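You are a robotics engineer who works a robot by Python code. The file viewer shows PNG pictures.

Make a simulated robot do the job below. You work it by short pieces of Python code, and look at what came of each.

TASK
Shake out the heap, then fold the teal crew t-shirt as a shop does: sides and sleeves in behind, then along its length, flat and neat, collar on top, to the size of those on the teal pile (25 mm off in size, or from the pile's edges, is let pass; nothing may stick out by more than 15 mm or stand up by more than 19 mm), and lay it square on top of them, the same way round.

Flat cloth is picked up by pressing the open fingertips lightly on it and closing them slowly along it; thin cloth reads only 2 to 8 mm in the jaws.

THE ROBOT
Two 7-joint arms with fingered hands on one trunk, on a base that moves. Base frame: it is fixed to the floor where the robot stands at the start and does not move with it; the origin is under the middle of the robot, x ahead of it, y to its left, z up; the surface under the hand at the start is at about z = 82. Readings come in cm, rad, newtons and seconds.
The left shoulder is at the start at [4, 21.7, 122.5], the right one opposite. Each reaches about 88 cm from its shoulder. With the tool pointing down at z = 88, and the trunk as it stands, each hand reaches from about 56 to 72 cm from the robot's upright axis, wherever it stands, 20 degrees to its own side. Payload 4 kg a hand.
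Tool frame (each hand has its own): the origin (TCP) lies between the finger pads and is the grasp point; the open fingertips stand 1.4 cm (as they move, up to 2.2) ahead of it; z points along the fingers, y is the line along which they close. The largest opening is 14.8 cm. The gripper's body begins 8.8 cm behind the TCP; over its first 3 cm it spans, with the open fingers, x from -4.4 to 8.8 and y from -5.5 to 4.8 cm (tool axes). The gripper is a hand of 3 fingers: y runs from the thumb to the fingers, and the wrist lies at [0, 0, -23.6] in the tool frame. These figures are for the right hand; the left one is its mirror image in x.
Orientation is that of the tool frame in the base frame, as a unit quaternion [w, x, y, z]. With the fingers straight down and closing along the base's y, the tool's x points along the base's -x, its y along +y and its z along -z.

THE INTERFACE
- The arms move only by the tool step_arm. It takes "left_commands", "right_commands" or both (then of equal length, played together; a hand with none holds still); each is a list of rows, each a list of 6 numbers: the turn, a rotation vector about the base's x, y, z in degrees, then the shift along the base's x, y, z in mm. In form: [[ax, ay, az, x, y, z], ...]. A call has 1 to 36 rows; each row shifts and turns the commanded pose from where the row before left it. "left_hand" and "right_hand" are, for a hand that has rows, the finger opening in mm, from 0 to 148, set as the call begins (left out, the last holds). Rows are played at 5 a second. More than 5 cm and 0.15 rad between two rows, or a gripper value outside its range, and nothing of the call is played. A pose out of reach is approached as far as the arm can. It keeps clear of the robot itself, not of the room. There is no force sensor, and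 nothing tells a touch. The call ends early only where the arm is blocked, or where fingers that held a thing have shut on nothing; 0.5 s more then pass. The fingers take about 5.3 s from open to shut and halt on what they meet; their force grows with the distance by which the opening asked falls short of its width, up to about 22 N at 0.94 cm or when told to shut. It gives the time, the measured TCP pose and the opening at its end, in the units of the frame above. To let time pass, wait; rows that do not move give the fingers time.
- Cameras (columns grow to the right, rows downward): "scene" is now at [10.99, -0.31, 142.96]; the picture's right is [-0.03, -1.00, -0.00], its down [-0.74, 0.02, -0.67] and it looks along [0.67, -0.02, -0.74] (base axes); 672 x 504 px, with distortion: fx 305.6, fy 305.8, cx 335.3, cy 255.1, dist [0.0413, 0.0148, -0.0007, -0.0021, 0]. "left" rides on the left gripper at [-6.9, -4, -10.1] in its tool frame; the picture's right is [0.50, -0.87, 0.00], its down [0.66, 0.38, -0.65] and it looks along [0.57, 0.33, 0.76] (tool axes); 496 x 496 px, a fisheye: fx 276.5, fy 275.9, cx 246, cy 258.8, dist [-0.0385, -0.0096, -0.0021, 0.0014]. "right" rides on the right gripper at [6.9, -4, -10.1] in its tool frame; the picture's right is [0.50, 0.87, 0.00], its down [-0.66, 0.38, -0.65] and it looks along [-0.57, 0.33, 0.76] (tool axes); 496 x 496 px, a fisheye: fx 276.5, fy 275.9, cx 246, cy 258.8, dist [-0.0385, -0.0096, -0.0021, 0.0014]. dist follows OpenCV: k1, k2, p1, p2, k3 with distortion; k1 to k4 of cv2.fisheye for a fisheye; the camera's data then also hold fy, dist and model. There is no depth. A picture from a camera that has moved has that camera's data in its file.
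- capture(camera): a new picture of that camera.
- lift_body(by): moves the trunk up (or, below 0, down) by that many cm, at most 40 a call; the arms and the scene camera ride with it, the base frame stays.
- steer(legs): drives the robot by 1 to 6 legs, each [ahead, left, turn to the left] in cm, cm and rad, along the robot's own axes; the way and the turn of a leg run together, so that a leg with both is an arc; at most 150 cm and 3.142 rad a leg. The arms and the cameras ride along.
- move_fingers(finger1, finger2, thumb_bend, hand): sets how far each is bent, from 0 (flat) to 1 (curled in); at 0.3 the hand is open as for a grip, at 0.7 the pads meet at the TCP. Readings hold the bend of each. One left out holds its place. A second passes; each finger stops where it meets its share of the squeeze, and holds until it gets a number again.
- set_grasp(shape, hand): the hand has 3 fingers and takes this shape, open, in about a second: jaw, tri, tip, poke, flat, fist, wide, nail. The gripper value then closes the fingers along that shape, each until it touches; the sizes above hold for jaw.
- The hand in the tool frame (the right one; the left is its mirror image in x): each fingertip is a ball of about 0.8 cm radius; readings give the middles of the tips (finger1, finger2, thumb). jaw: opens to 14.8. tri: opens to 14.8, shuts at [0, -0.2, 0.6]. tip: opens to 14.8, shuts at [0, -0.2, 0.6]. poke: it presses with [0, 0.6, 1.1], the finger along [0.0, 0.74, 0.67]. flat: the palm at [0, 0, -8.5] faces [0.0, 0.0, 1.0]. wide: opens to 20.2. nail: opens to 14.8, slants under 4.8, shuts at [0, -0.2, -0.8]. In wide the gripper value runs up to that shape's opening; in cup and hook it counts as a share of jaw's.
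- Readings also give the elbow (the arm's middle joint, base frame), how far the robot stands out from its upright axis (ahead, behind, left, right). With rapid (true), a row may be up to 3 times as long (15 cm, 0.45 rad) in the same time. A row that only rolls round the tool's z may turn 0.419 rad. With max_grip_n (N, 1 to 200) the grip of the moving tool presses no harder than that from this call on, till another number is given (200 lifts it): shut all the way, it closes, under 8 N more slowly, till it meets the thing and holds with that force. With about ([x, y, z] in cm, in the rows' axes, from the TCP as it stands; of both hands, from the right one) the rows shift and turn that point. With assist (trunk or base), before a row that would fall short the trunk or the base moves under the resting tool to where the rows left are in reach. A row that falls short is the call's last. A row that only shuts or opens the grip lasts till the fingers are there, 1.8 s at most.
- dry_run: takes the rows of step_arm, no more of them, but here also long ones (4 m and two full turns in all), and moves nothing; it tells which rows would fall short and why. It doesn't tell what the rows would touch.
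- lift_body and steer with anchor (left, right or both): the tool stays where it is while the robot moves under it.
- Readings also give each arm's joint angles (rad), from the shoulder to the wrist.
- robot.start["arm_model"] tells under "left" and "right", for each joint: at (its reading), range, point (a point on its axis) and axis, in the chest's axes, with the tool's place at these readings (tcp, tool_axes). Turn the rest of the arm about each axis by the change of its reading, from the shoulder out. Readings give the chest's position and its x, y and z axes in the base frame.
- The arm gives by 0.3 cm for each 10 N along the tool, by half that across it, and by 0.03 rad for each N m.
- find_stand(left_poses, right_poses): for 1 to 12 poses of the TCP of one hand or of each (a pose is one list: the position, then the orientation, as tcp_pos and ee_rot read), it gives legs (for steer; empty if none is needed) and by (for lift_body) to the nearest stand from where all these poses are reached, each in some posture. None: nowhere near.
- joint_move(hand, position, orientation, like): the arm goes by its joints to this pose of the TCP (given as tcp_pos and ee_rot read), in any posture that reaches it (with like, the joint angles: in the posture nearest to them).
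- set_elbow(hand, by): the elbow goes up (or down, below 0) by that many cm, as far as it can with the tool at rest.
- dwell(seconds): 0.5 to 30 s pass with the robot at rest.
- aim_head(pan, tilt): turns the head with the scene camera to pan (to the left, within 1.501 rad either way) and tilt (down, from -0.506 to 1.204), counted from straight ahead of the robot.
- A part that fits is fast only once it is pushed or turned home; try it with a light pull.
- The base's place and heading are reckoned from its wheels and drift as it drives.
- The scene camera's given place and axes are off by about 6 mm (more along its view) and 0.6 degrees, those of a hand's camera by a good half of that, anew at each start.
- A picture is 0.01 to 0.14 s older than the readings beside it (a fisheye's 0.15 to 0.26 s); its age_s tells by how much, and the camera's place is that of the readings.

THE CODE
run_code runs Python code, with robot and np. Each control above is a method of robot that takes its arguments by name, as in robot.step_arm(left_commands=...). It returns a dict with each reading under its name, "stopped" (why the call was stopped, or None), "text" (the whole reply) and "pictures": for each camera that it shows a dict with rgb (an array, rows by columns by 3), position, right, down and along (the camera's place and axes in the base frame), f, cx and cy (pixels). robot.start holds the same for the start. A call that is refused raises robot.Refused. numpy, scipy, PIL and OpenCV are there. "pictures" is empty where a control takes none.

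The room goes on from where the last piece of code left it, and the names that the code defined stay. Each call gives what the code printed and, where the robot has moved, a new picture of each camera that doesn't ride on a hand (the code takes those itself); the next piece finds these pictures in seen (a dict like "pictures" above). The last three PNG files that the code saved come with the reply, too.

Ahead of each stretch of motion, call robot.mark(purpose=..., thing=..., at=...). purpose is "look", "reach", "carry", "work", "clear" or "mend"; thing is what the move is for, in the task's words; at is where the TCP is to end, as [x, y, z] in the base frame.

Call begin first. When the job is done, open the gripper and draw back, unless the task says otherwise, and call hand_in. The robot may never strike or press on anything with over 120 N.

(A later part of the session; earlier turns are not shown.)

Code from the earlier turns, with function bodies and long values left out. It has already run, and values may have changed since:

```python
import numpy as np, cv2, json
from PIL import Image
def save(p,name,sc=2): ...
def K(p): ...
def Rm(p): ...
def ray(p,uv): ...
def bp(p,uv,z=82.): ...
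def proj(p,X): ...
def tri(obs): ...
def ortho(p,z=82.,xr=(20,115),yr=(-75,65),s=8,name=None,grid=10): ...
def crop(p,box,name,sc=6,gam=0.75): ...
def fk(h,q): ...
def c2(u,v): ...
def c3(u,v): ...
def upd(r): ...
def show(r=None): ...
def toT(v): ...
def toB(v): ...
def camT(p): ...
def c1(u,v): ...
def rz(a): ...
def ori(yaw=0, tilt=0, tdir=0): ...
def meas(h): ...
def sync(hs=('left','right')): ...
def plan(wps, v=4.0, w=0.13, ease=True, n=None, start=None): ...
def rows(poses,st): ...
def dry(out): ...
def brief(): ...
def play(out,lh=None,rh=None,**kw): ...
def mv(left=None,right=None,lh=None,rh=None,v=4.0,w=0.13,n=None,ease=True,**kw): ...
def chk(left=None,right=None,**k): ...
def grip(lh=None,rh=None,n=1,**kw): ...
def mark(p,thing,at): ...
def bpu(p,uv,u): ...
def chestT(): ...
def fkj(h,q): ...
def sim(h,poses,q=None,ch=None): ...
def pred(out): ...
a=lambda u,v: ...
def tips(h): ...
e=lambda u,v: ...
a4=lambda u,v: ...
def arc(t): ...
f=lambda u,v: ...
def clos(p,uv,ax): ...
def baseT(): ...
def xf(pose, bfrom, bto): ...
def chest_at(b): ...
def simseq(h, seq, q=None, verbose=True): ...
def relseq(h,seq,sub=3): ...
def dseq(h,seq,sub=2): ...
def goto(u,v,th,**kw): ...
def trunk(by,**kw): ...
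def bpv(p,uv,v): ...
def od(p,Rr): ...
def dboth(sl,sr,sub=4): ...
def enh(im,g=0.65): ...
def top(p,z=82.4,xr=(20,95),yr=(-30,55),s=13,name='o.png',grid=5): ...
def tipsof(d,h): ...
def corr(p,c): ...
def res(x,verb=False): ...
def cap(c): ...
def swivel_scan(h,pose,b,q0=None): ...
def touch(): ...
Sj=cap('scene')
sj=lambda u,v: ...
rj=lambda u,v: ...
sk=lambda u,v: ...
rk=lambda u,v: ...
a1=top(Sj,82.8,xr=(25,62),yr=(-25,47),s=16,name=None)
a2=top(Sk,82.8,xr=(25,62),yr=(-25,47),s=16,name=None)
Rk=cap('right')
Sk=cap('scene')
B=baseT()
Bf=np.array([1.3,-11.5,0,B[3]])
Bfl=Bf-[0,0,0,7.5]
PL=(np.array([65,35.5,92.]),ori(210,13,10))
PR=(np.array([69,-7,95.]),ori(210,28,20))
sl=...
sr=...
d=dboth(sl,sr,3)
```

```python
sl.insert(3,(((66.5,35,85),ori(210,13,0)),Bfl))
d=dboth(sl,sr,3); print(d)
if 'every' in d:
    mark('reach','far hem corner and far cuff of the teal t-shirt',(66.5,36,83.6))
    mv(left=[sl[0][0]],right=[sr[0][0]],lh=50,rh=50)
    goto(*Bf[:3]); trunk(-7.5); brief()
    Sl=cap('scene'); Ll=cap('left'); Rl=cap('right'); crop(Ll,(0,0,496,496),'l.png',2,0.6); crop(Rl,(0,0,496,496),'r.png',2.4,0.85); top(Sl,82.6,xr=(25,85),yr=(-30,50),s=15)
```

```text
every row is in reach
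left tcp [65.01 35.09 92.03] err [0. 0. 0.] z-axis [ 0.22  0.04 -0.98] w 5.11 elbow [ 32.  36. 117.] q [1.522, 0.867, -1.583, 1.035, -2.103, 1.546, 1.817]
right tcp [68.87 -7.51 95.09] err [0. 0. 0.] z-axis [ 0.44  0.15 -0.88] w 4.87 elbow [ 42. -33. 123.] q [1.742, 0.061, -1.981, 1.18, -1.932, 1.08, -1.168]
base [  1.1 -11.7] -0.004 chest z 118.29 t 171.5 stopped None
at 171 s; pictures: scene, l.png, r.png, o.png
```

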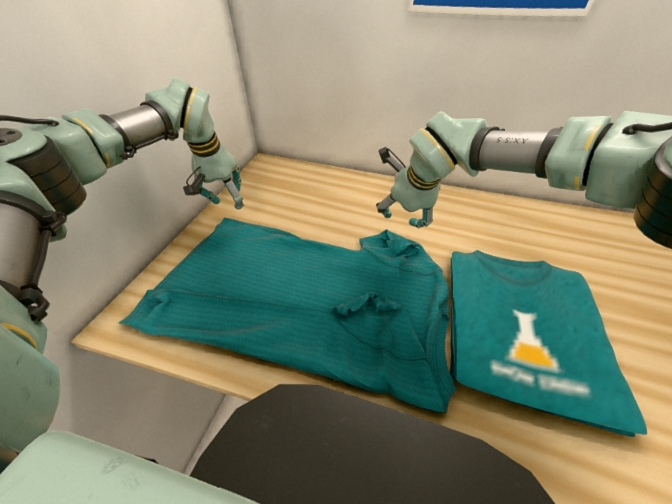

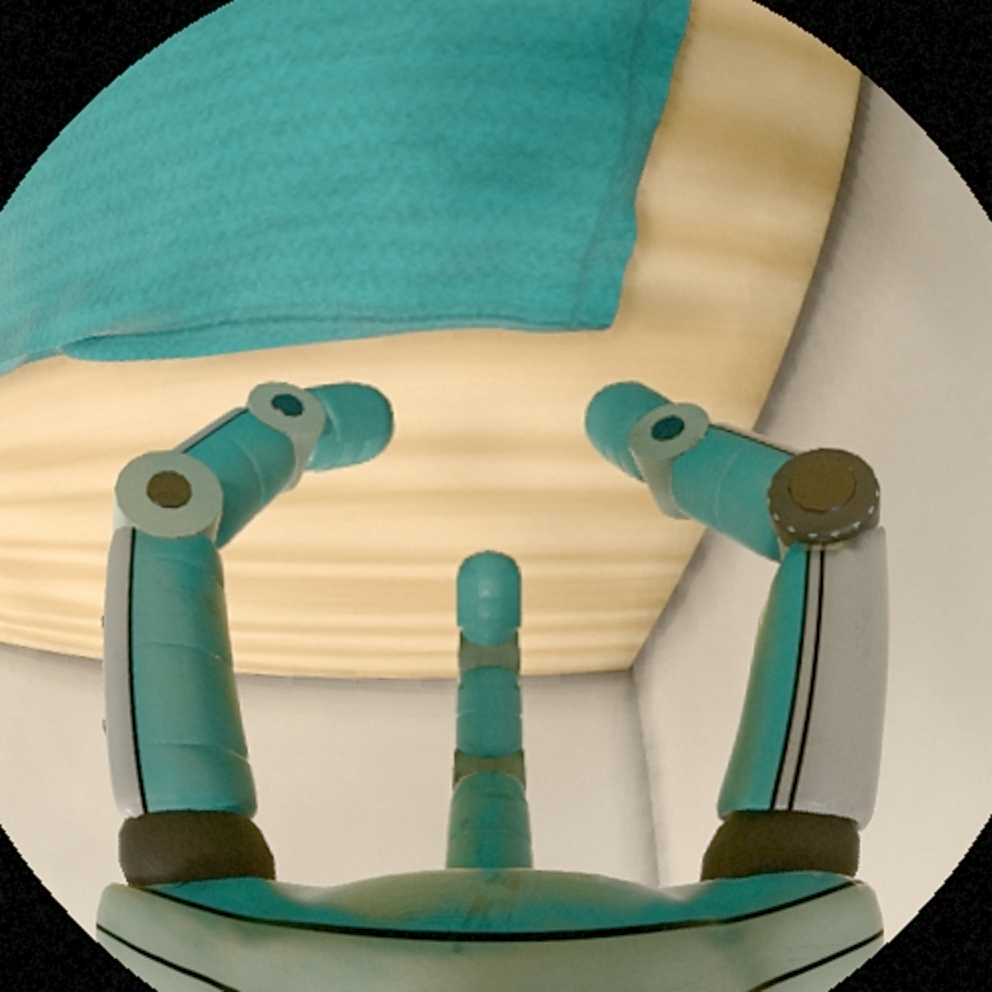

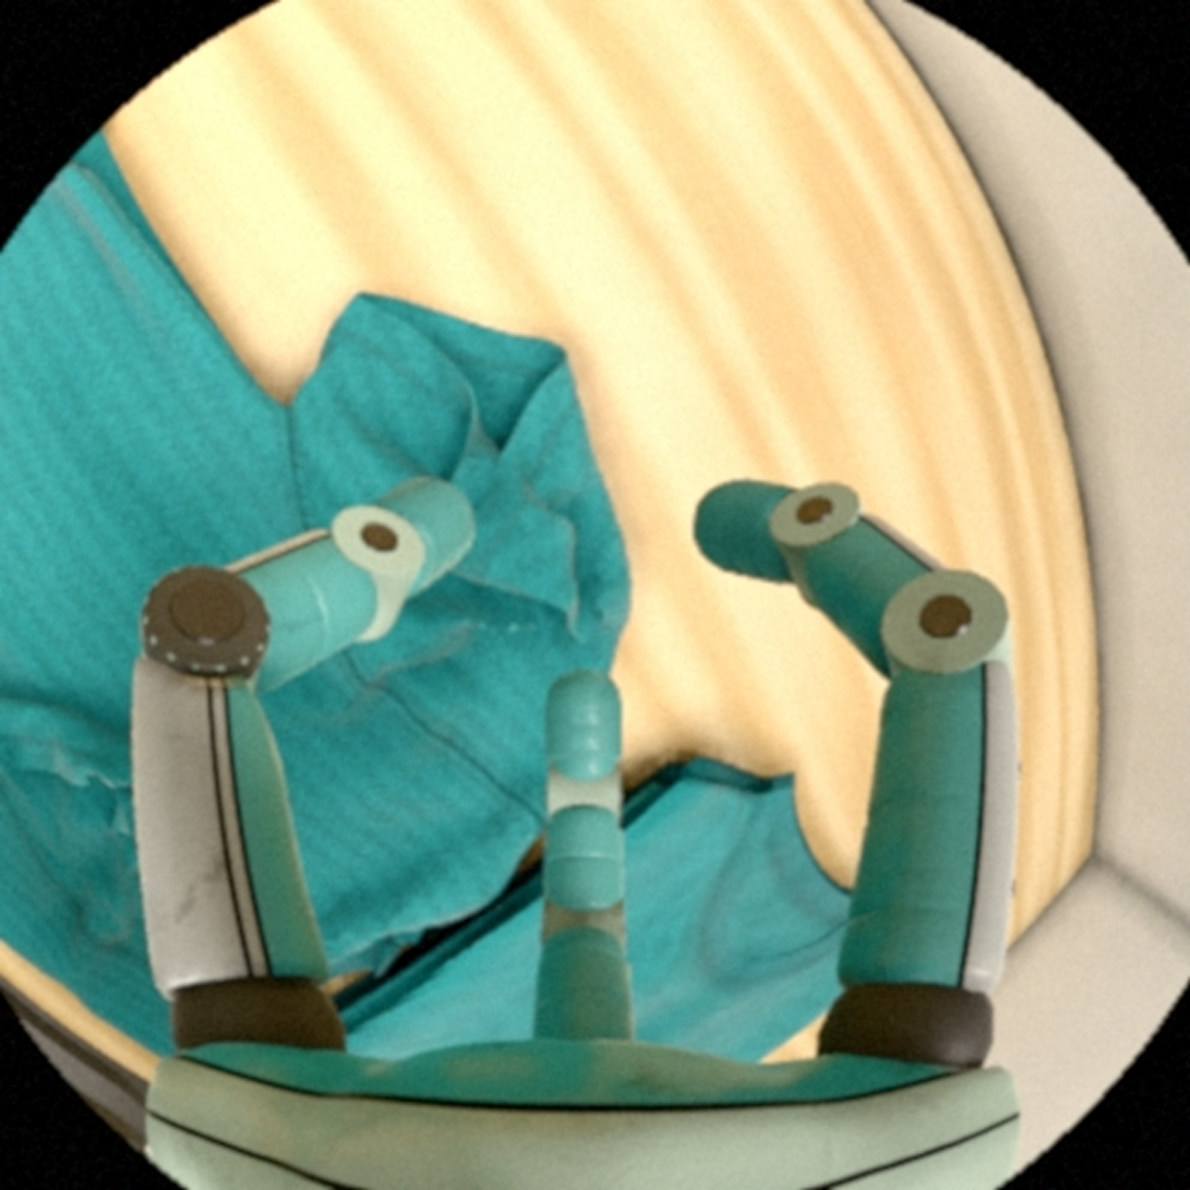

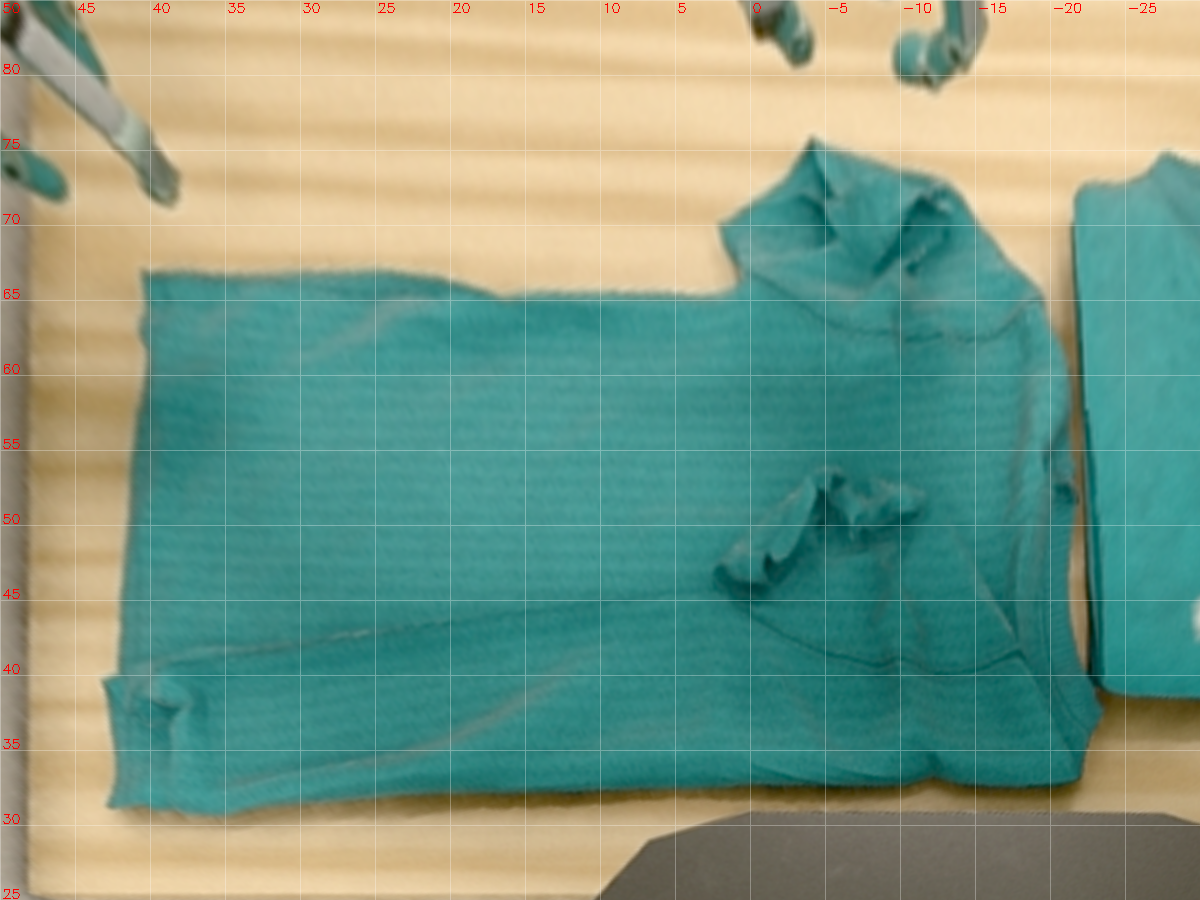

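```python
crop(Rl,(105,105,280,310),'r.png',5.5,0.95); crop(Sl,(345,220,455,280),'s.png',11,0.55)
top(Rl,83.5,xr=(60,80),yr=(-20,6),s=42,name='o.png',grid=2);
print('Hfar',bp(Ll,[[306,163.5],[245,163],[200,167]],82.4).round(1))
rk=lambda u,v:(u/2.2,v/2.2)
print(tri([(Sl,(371,293)),(Rk,rk(465,140))]),tri([(Sl,(333,309)),(Rk,rk(280,92))]),tri([(Sl,(401,307)),(Rk,rk(553,272))]))
```

```text
Hfar [[67.2 40.1 82.4]
 [67.1 35.4 82.4]
 [67.3 32.  82.4]]
(array([50.24252981, -5.18311422, 86.86695473]), [0.16, 0.16]) (array([45.76959626,  1.84292573, 84.29834961]), [0.03, 0.03]) (array([ 50.5078296 , -11.70159144,  84.33470074]), [0.03, 0.03])
at 171 s; pictures: r.png, s.png, o.png
```

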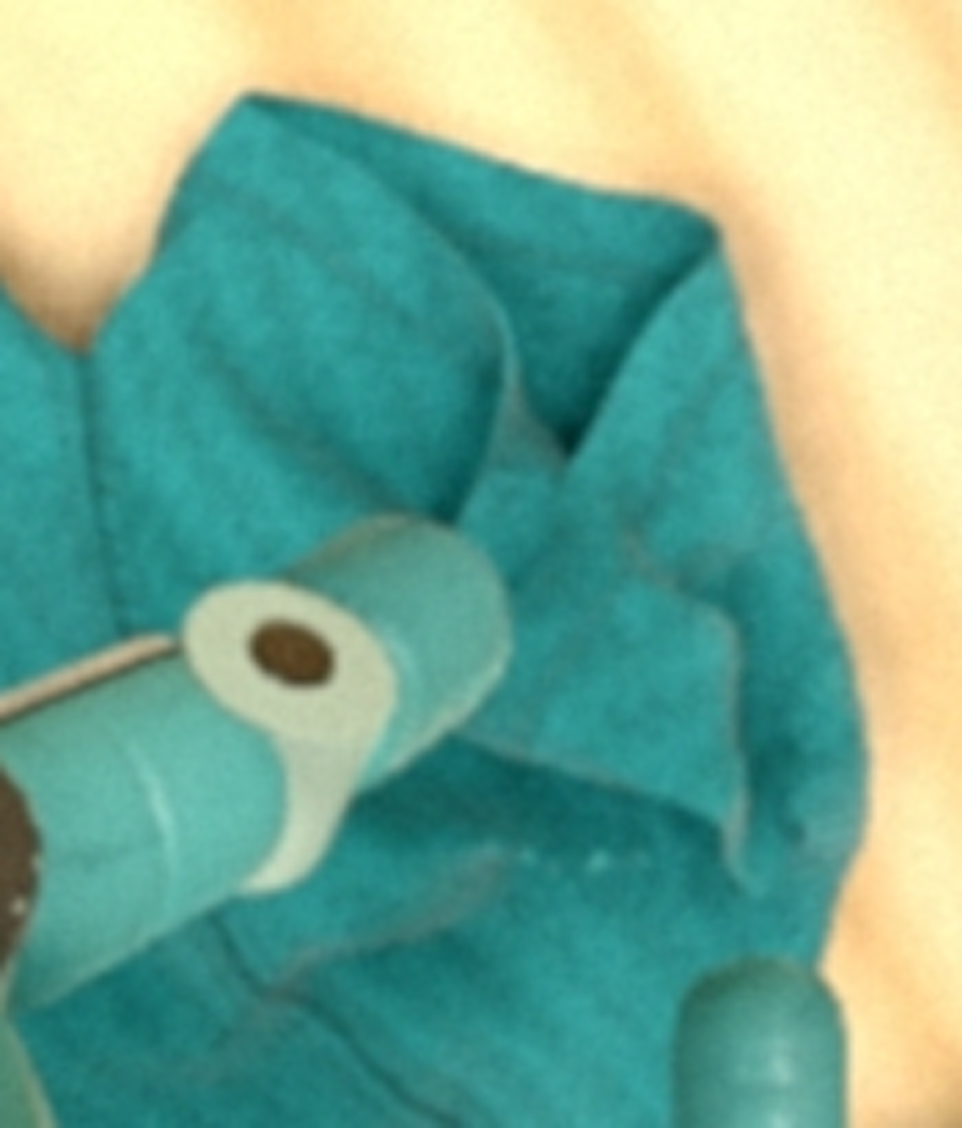

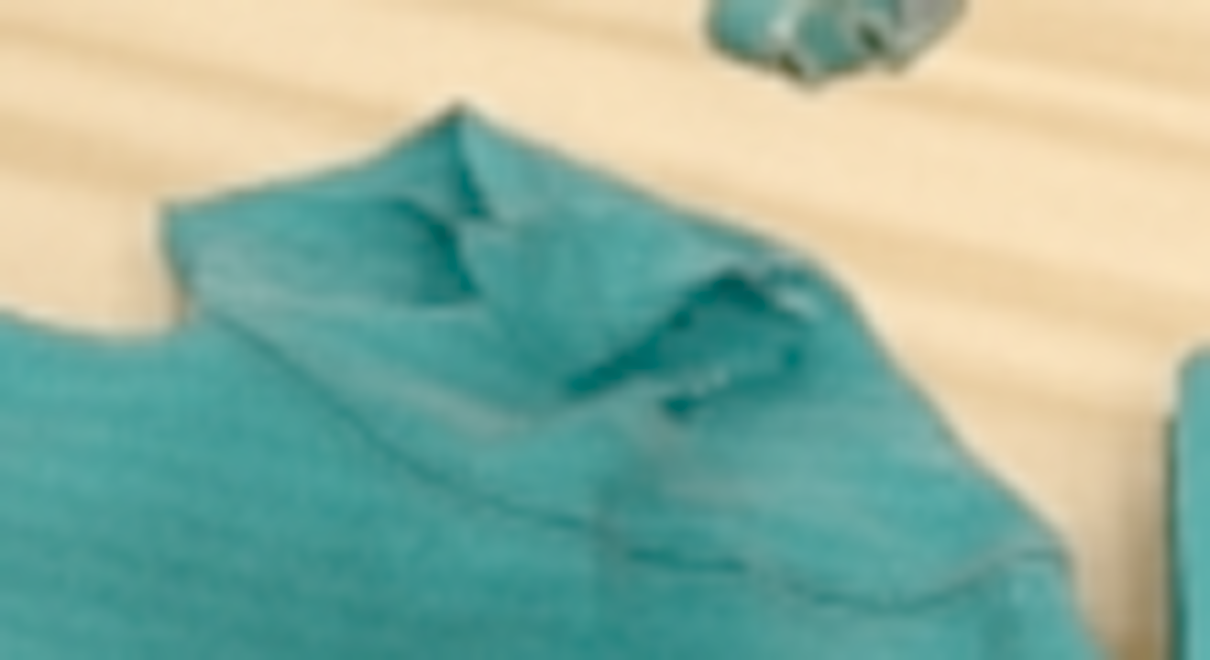

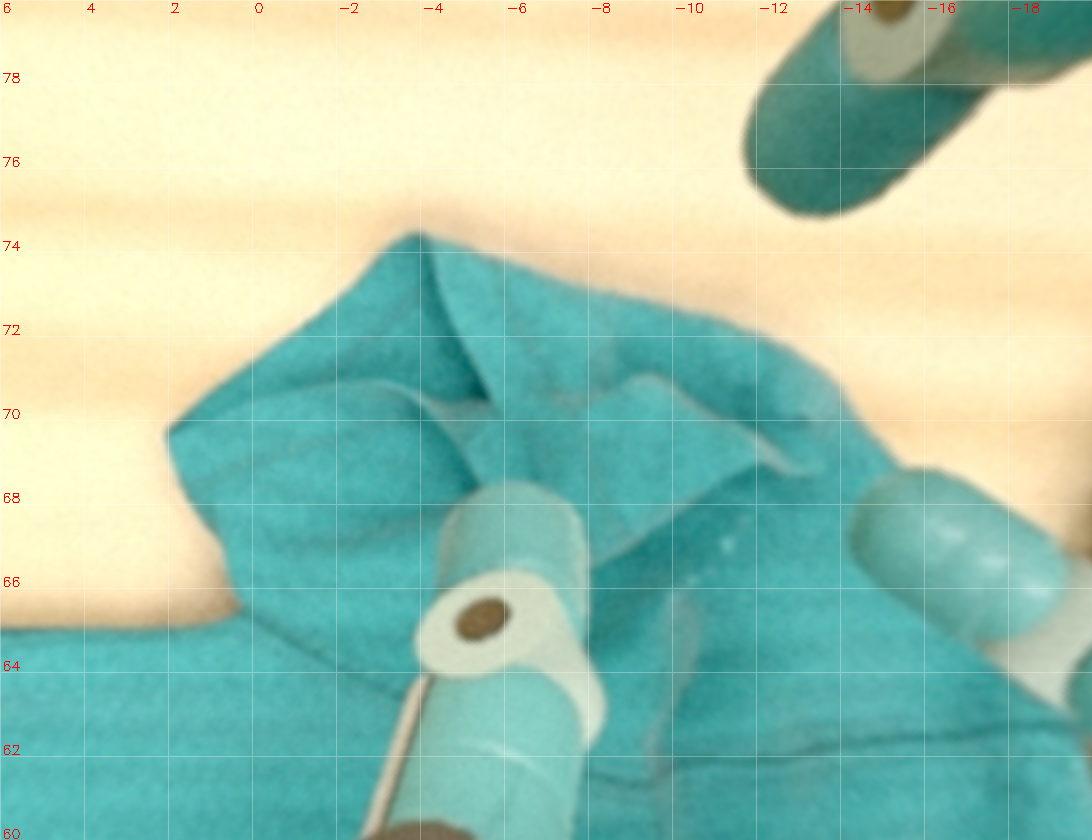

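```python
mark('work','cuff of the near sleeve (pat flat)',(53.5,-5,84.3))
O=ori(210,22,0)
Wr=[((54,-6,94),O),((47.3,-5,89),O),((47.3,-5,85.7),O),((52,-5,85.5),O),((53.6,-5,84.2),O)]
mv(right=Wr,rh=42,v=3); touch()
mv(right=[((53.6,-5,88),O),((59,-7,92),ori(210,30,10))],v=3)
Sm=cap('scene'); crop(Sm,(310,220,460,350),'s.png',8,0.55); Rm_=cap('right'); crop(Rm_,(0,0,496,496),'r.png',2.4,0.85)
```

```text
left cmd z 92.03 err [-0.04  0.01 -0.06] tips [[-2.74, 1.64, 0.58], [2.81, 1.57, 0.61], [-0.02, -3.31, 0.63]] 5.11
right cmd z 84.20 err [-0.09  0.09  0.18] tips [[2.43, 1.33, 0.54], [-2.39, 1.4, 0.64], [0.04, -2.89, 0.51]] 4.27
at 178 s; pictures: scene, s.png, r.png
```

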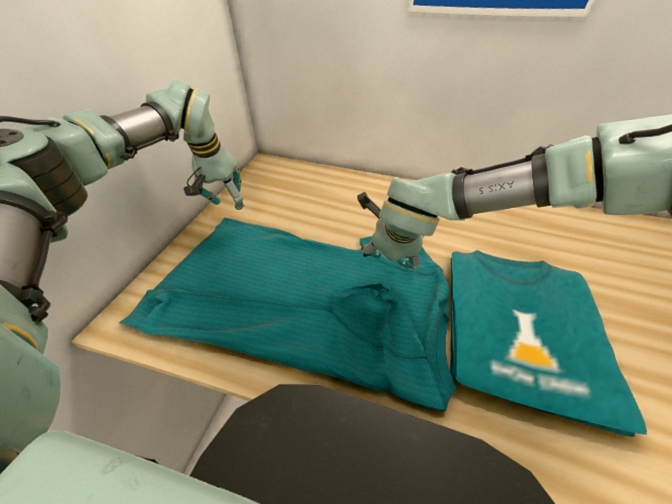

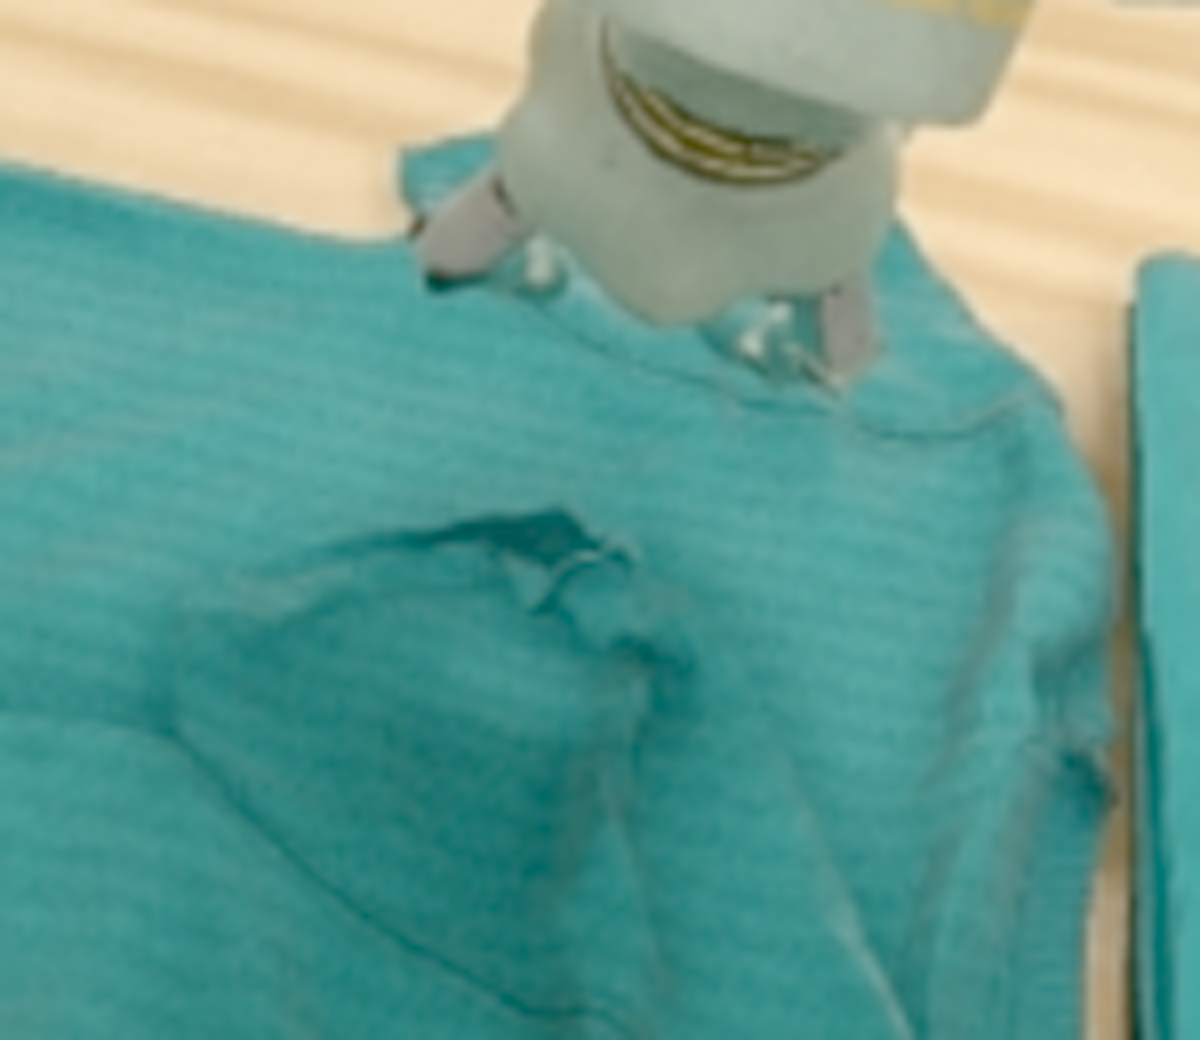

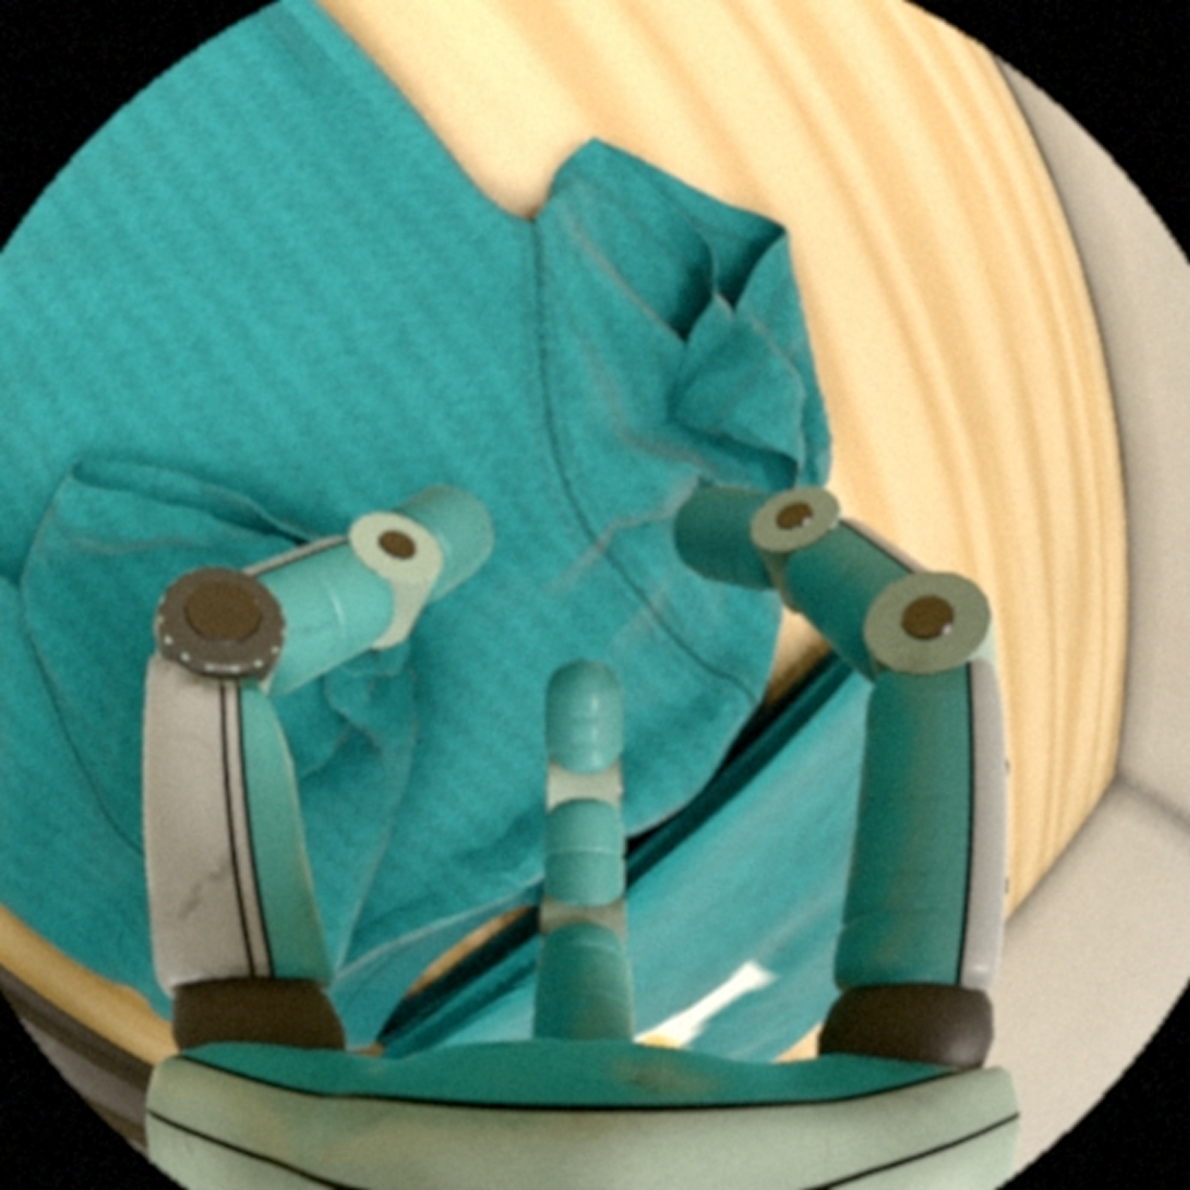

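```python
top(Sm,82.8,xr=(25,80),yr=(-25,47),s=16)
crop(Rm_,(215,45,360,225),'r.png',6,0.95)
sl_=lambda u,v:(345+u/11,220+v/11); rm=lambda u,v:(u/2.4,v/2.4); rl=lambda u,v:(105+u/5.5,105+v/5.5)
print('apex',tri([(Sl,sl_(555,398)),(Rm_,rm(672,418))]))
print('ridge',tri([(Sl,sl_(735,268)),(Rm_,rm(798,458)),(Rl,rl(715,815))]))
print('ridge2',tri([(Rm_,rm(800,378)),(Rl,rl(730,615))]))
print('cuff x',tri([(Sl,sl_(490,218)),(Rm_,rm(735,308)),(Rl,rl(572,455))]))
print('fold end',tri([(Sl,sl_(462,104)),(Rm_,rm(785,226)),(Rl,rl(716,228))]))
print('under',tri([(Sl,sl_(163,207)),(Rm_,rm(596,139)),(Rl,rl(248,94))]))
print('seam top',tri([(Sl,sl_(1060,552)),(Rm_,rm(760,705))]))
```

```text
apex (array([66.76495266, -8.16575063, 82.23999926]), [0.01, 0.01])
ridge (array([ 69.0621073 , -11.27305603,  85.11488363]), [0.16, 0.17, 0.09])
ridge2 (array([71.0130165 , -8.9671657 , 84.56544441]), [0.03, 0.03])
cuff x (array([70.50967713, -5.70314881, 83.73600887]), [0.09, 0.08, 0.05])
fold end (array([74.53644936, -4.13157663, 83.51842986]), [0.26, 0.12, 0.16])
under (array([69.81509983,  2.02166921, 82.68877701]), [0.13, 0.05, 0.11])
seam top (array([ 63.3372671 , -19.0980775 ,  84.48655686]), [0.01, 0.01])
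at 178 s; pictures: o.png, r.png
```

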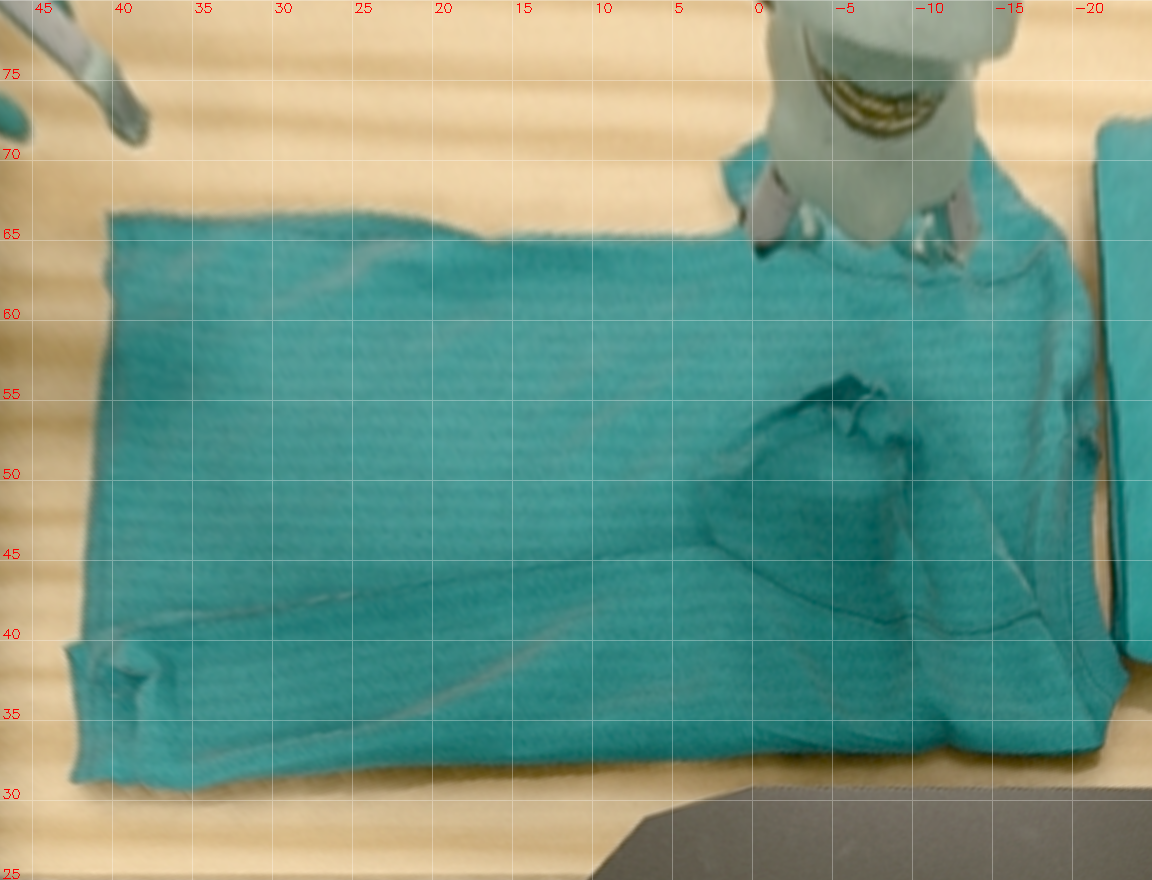

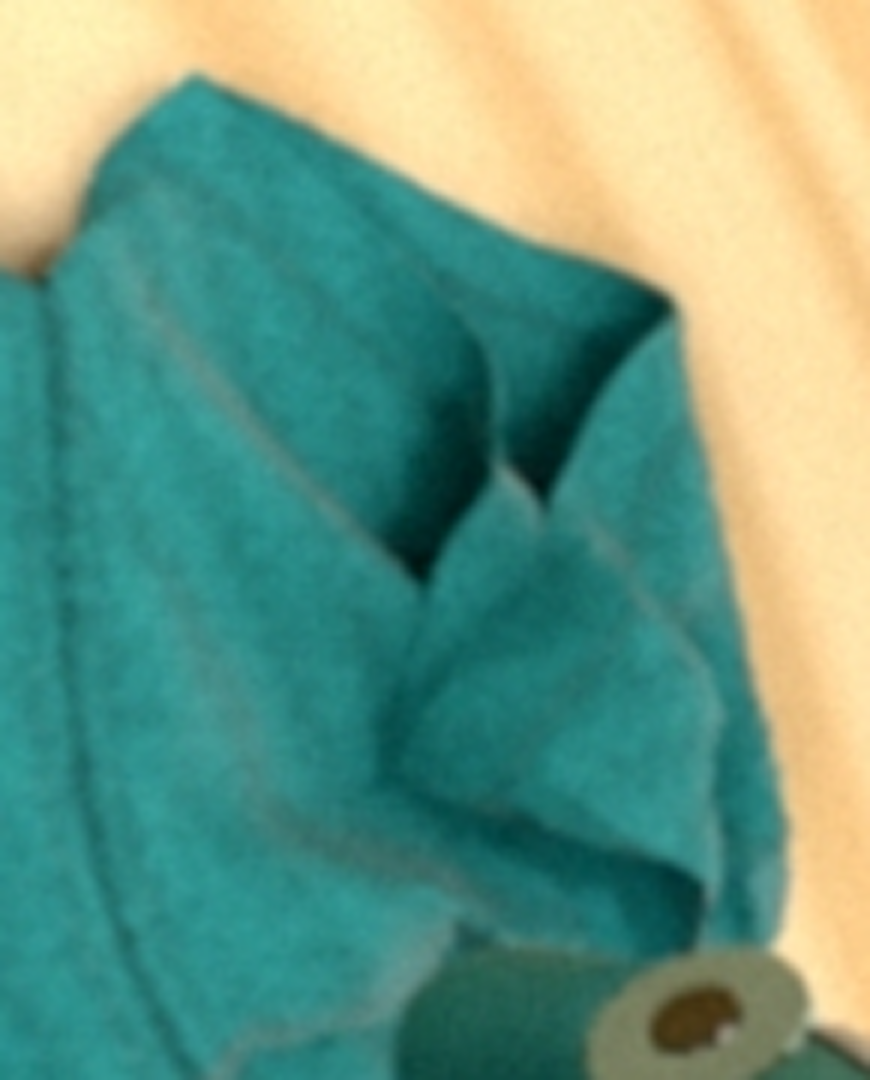

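```python
mark('reach','far hem corner and far cuff of the teal t-shirt',(69.7,-9,85.5))
OR=ori(185,40,35); OL=ori(210,15,0); dv=np.array([np.cos(np.radians(35)),np.sin(np.radians(35)),0])
tg=np.array([68.35,-10.05,85.5])+1.85*dv
Wr=[(tg-5*dv+[0,0,3.5],OR),(tg-2.8*dv+[0,0,0.3],OR),(tg,OR)]
Wl=[((66.8,36.5,88),OL),((67.2,36.6,85.3),OL),((67.2,36.6,83.95),OL)]
print(tg); mv(left=Wl,right=Wr,lh=44,rh=35,v=2.2); touch(); print(tips('right').round(1),tips('left').round(1))
Rn=cap('right'); crop(Rn,(60,60,440,440),'r.png',2.8,0.85); Ln=cap('left'); crop(Ln,(60,60,440,440),'l.png',2.6,0.6)
```

```text
[69.86543128 -8.98888359 85.5       ]
left cmd z 83.95 err [0.07 0.03 0.06] tips [[-2.54, 1.51, 0.65], [2.58, 1.53, 0.61], [-0.01, -3.03, 0.58]] 4.51
right cmd z 85.50 err [ 0.03  0.05 -0.08] tips [[2.27, 1.32, 0.59], [-2.17, 1.29, 0.57], [-0.02, -2.5, 0.64]] 3.5
[[ 72.3 -10.   85.8]
 [ 68.6  -9.9  83.4]
 [ 69.8  -6.4  85.7]] [[66.  34.  83. ]
 [70.3 36.6 84.2]
 [65.9 39.2 83.1]]
at 181 s; pictures: scene, r.png, l.png
```

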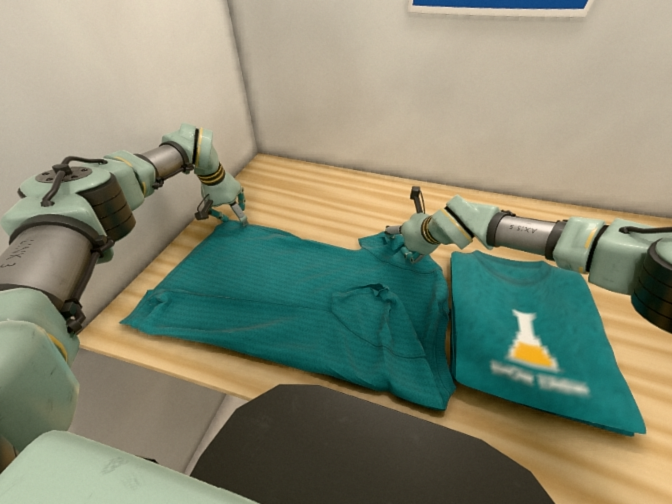

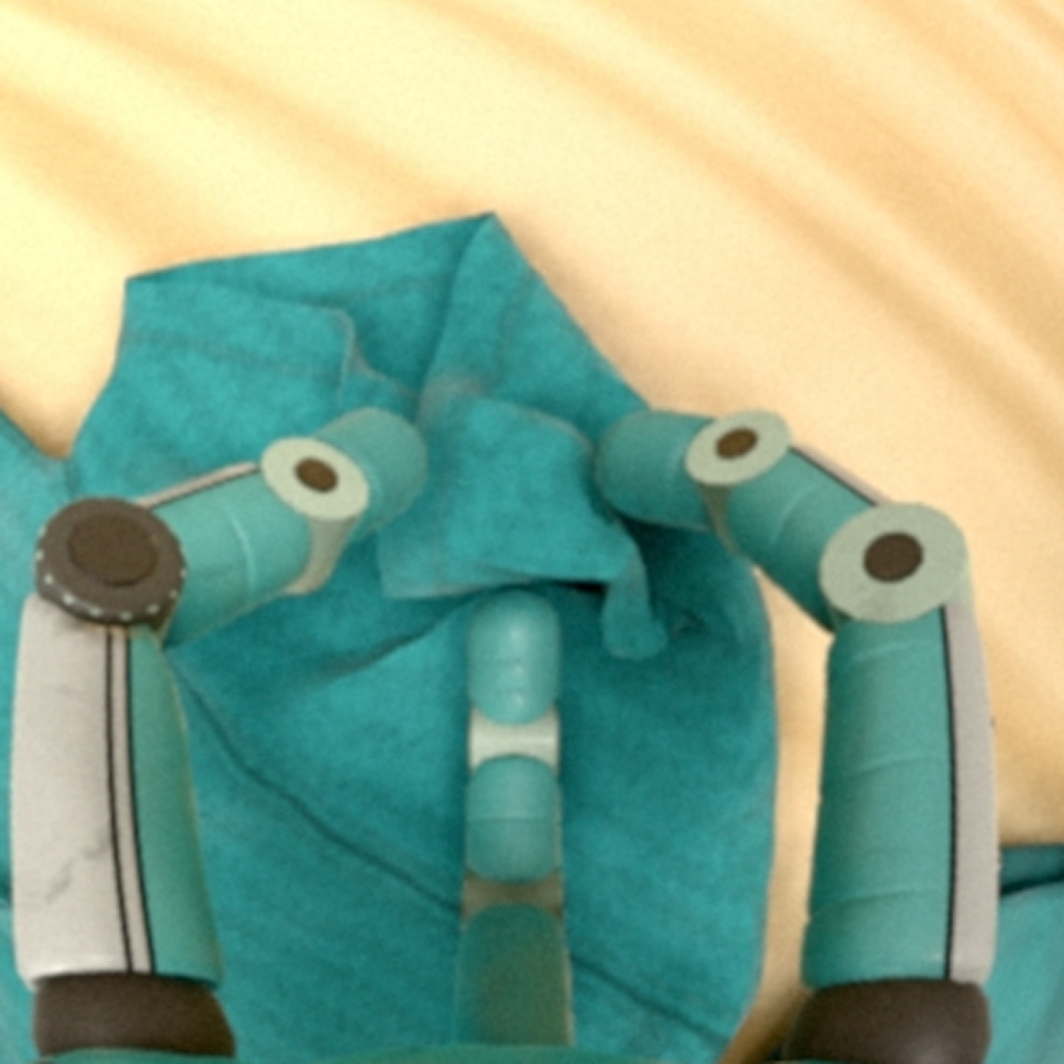

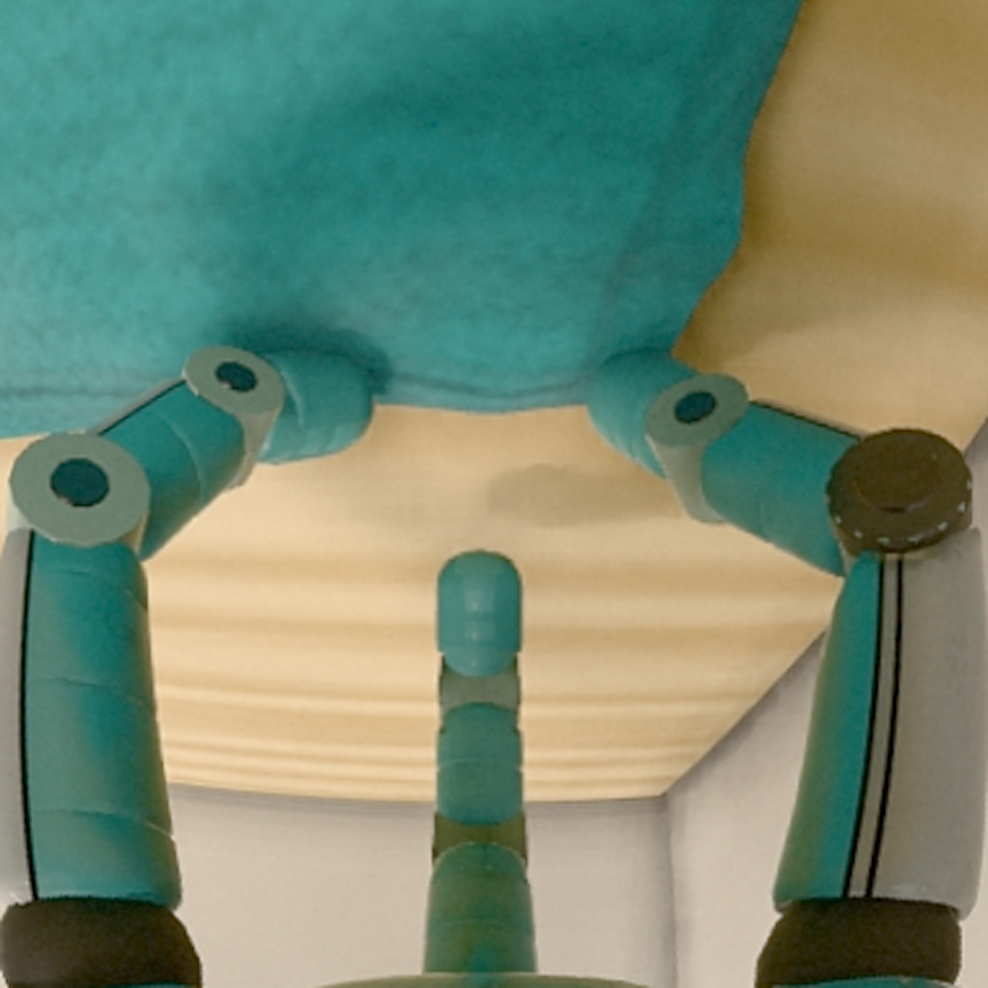

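```python
print(brief())
print(touch())
p=cap('scene'); save(p,'s.png')
pr=cap('right'); save(pr,'r.png')
pl=cap('left'); save(pl,'l.png')
```

```text
left tcp [67.27 36.63 84.01] err [0.07 0.03 0.06] z-axis [ 0.26 -0.   -0.97] w 4.51 elbow [ 34.  33. 112.] q [1.342, 0.757, -1.491, 0.73, -1.993, 1.337, 1.691]
right tcp [69.9  -8.94 85.42] err [ 0.03  0.05 -0.08] z-axis [ 0.53  0.37 -0.76] w 3.5 elbow [ 41. -39. 113.] q [1.456, 0.223, -1.876, 1.248, -2.243, 0.719, -0.497]
base [  1.1 -11.7] -0.004 chest z 118.3 t 180.4 stopped None
None
left cmd z 83.95 err [0.07 0.03 0.06] tips [[-2.54, 1.51, 0.65], [2.58, 1.53, 0.61], [-0.01, -3.03, 0.58]] 4.51
right cmd z 85.50 err [ 0.03  0.05 -0.08] tips [[2.27, 1.32, 0.59], [-2.17, 1.29, 0.57], [-0.02, -2.5, 0.64]] 3.5
None
at 181 s; pictures: s.png, r.png, l.png
```

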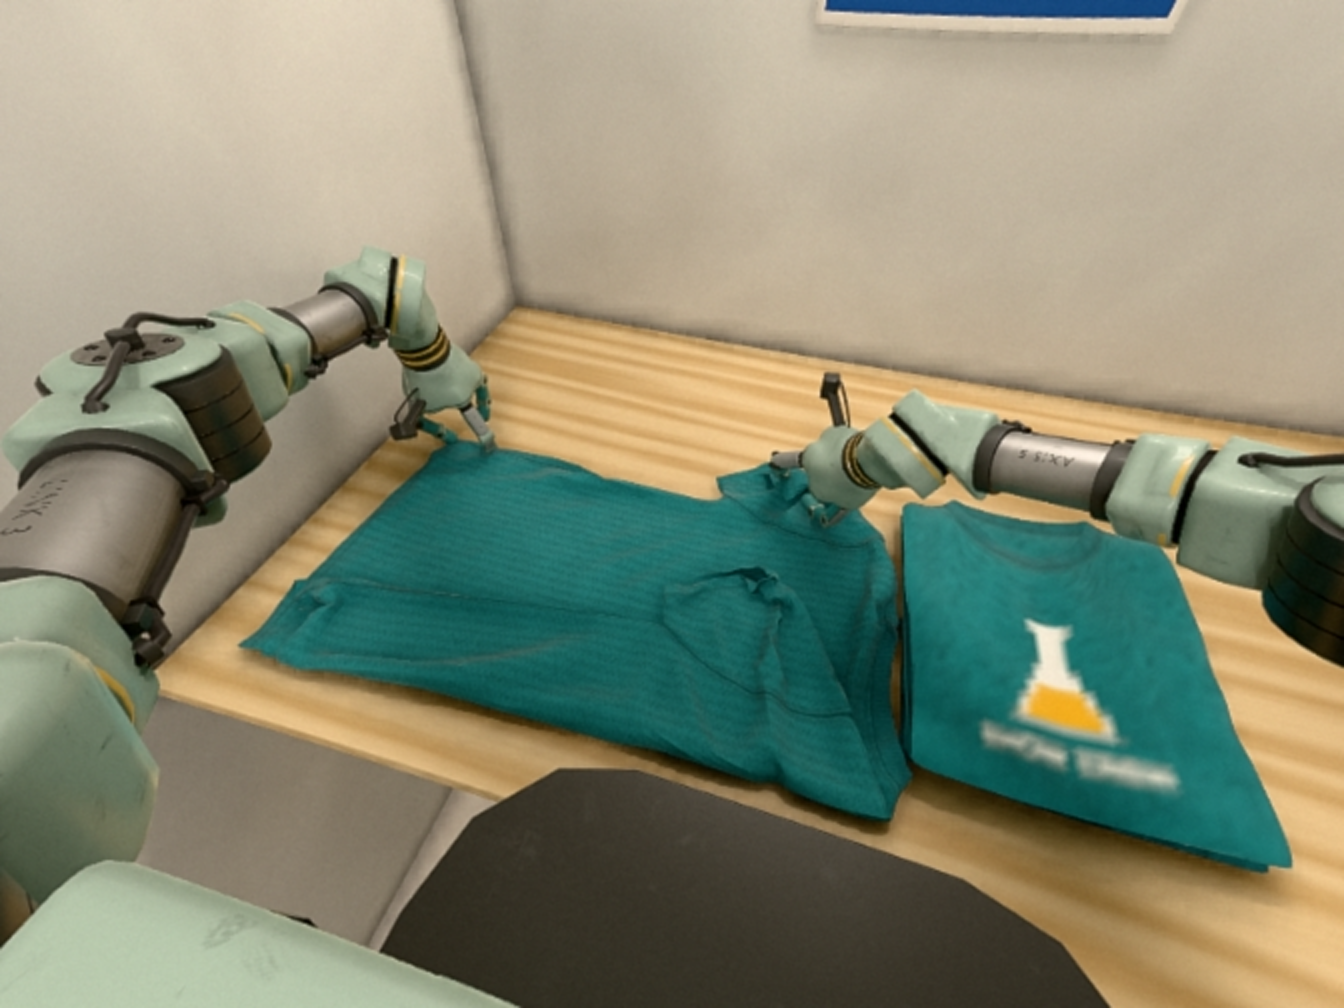

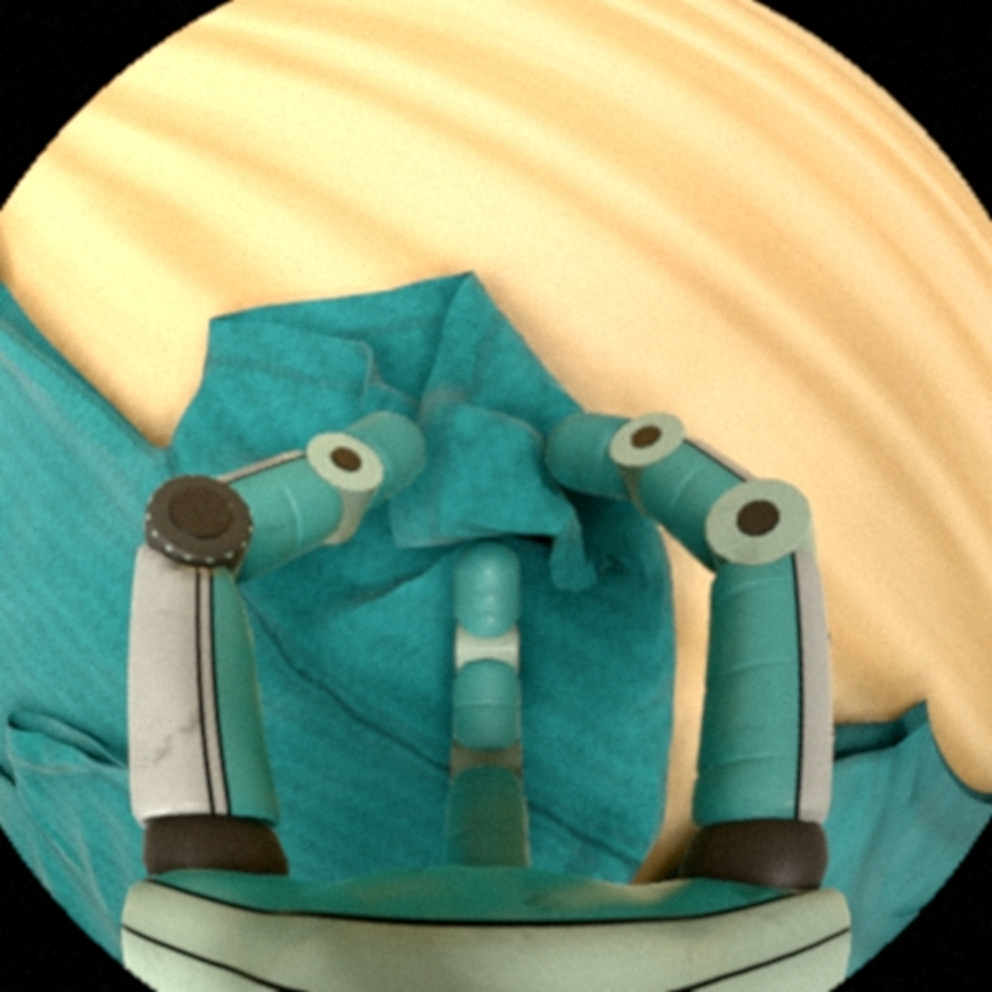

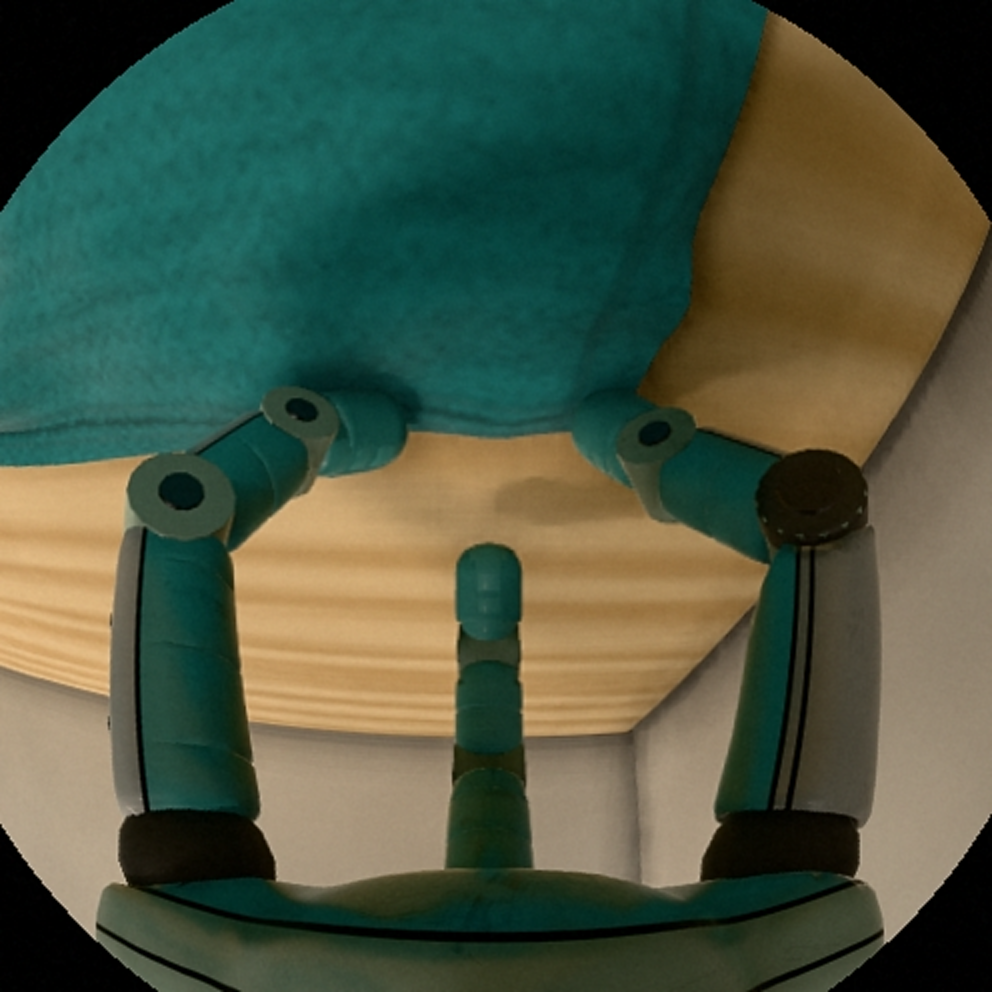

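```python
print(tips('right')); print(tips('left'))
top(pr,z=83.0,xr=(50,90),yr=(-30,15),s=22,name='o.png')
top(p,z=82.5,xr=(22,90),yr=(-55,50),s=12,name='o2.png')
crop(pr,(150,150,350,350),'c.png',5)
```

```text
[[ 72.33476465 -10.01638843  85.81217436]
 [ 68.6383154   -9.86459647  83.35695091]
 [ 69.76110714  -6.38217107  85.72413321]]
[[66.03704231 34.04888507 83.01393887]
 [70.32441296 36.58896611 84.18988158]
 [65.94747277 39.24577199 83.0556959 ]]
at 181 s; pictures: o.png, o2.png, c.png
```

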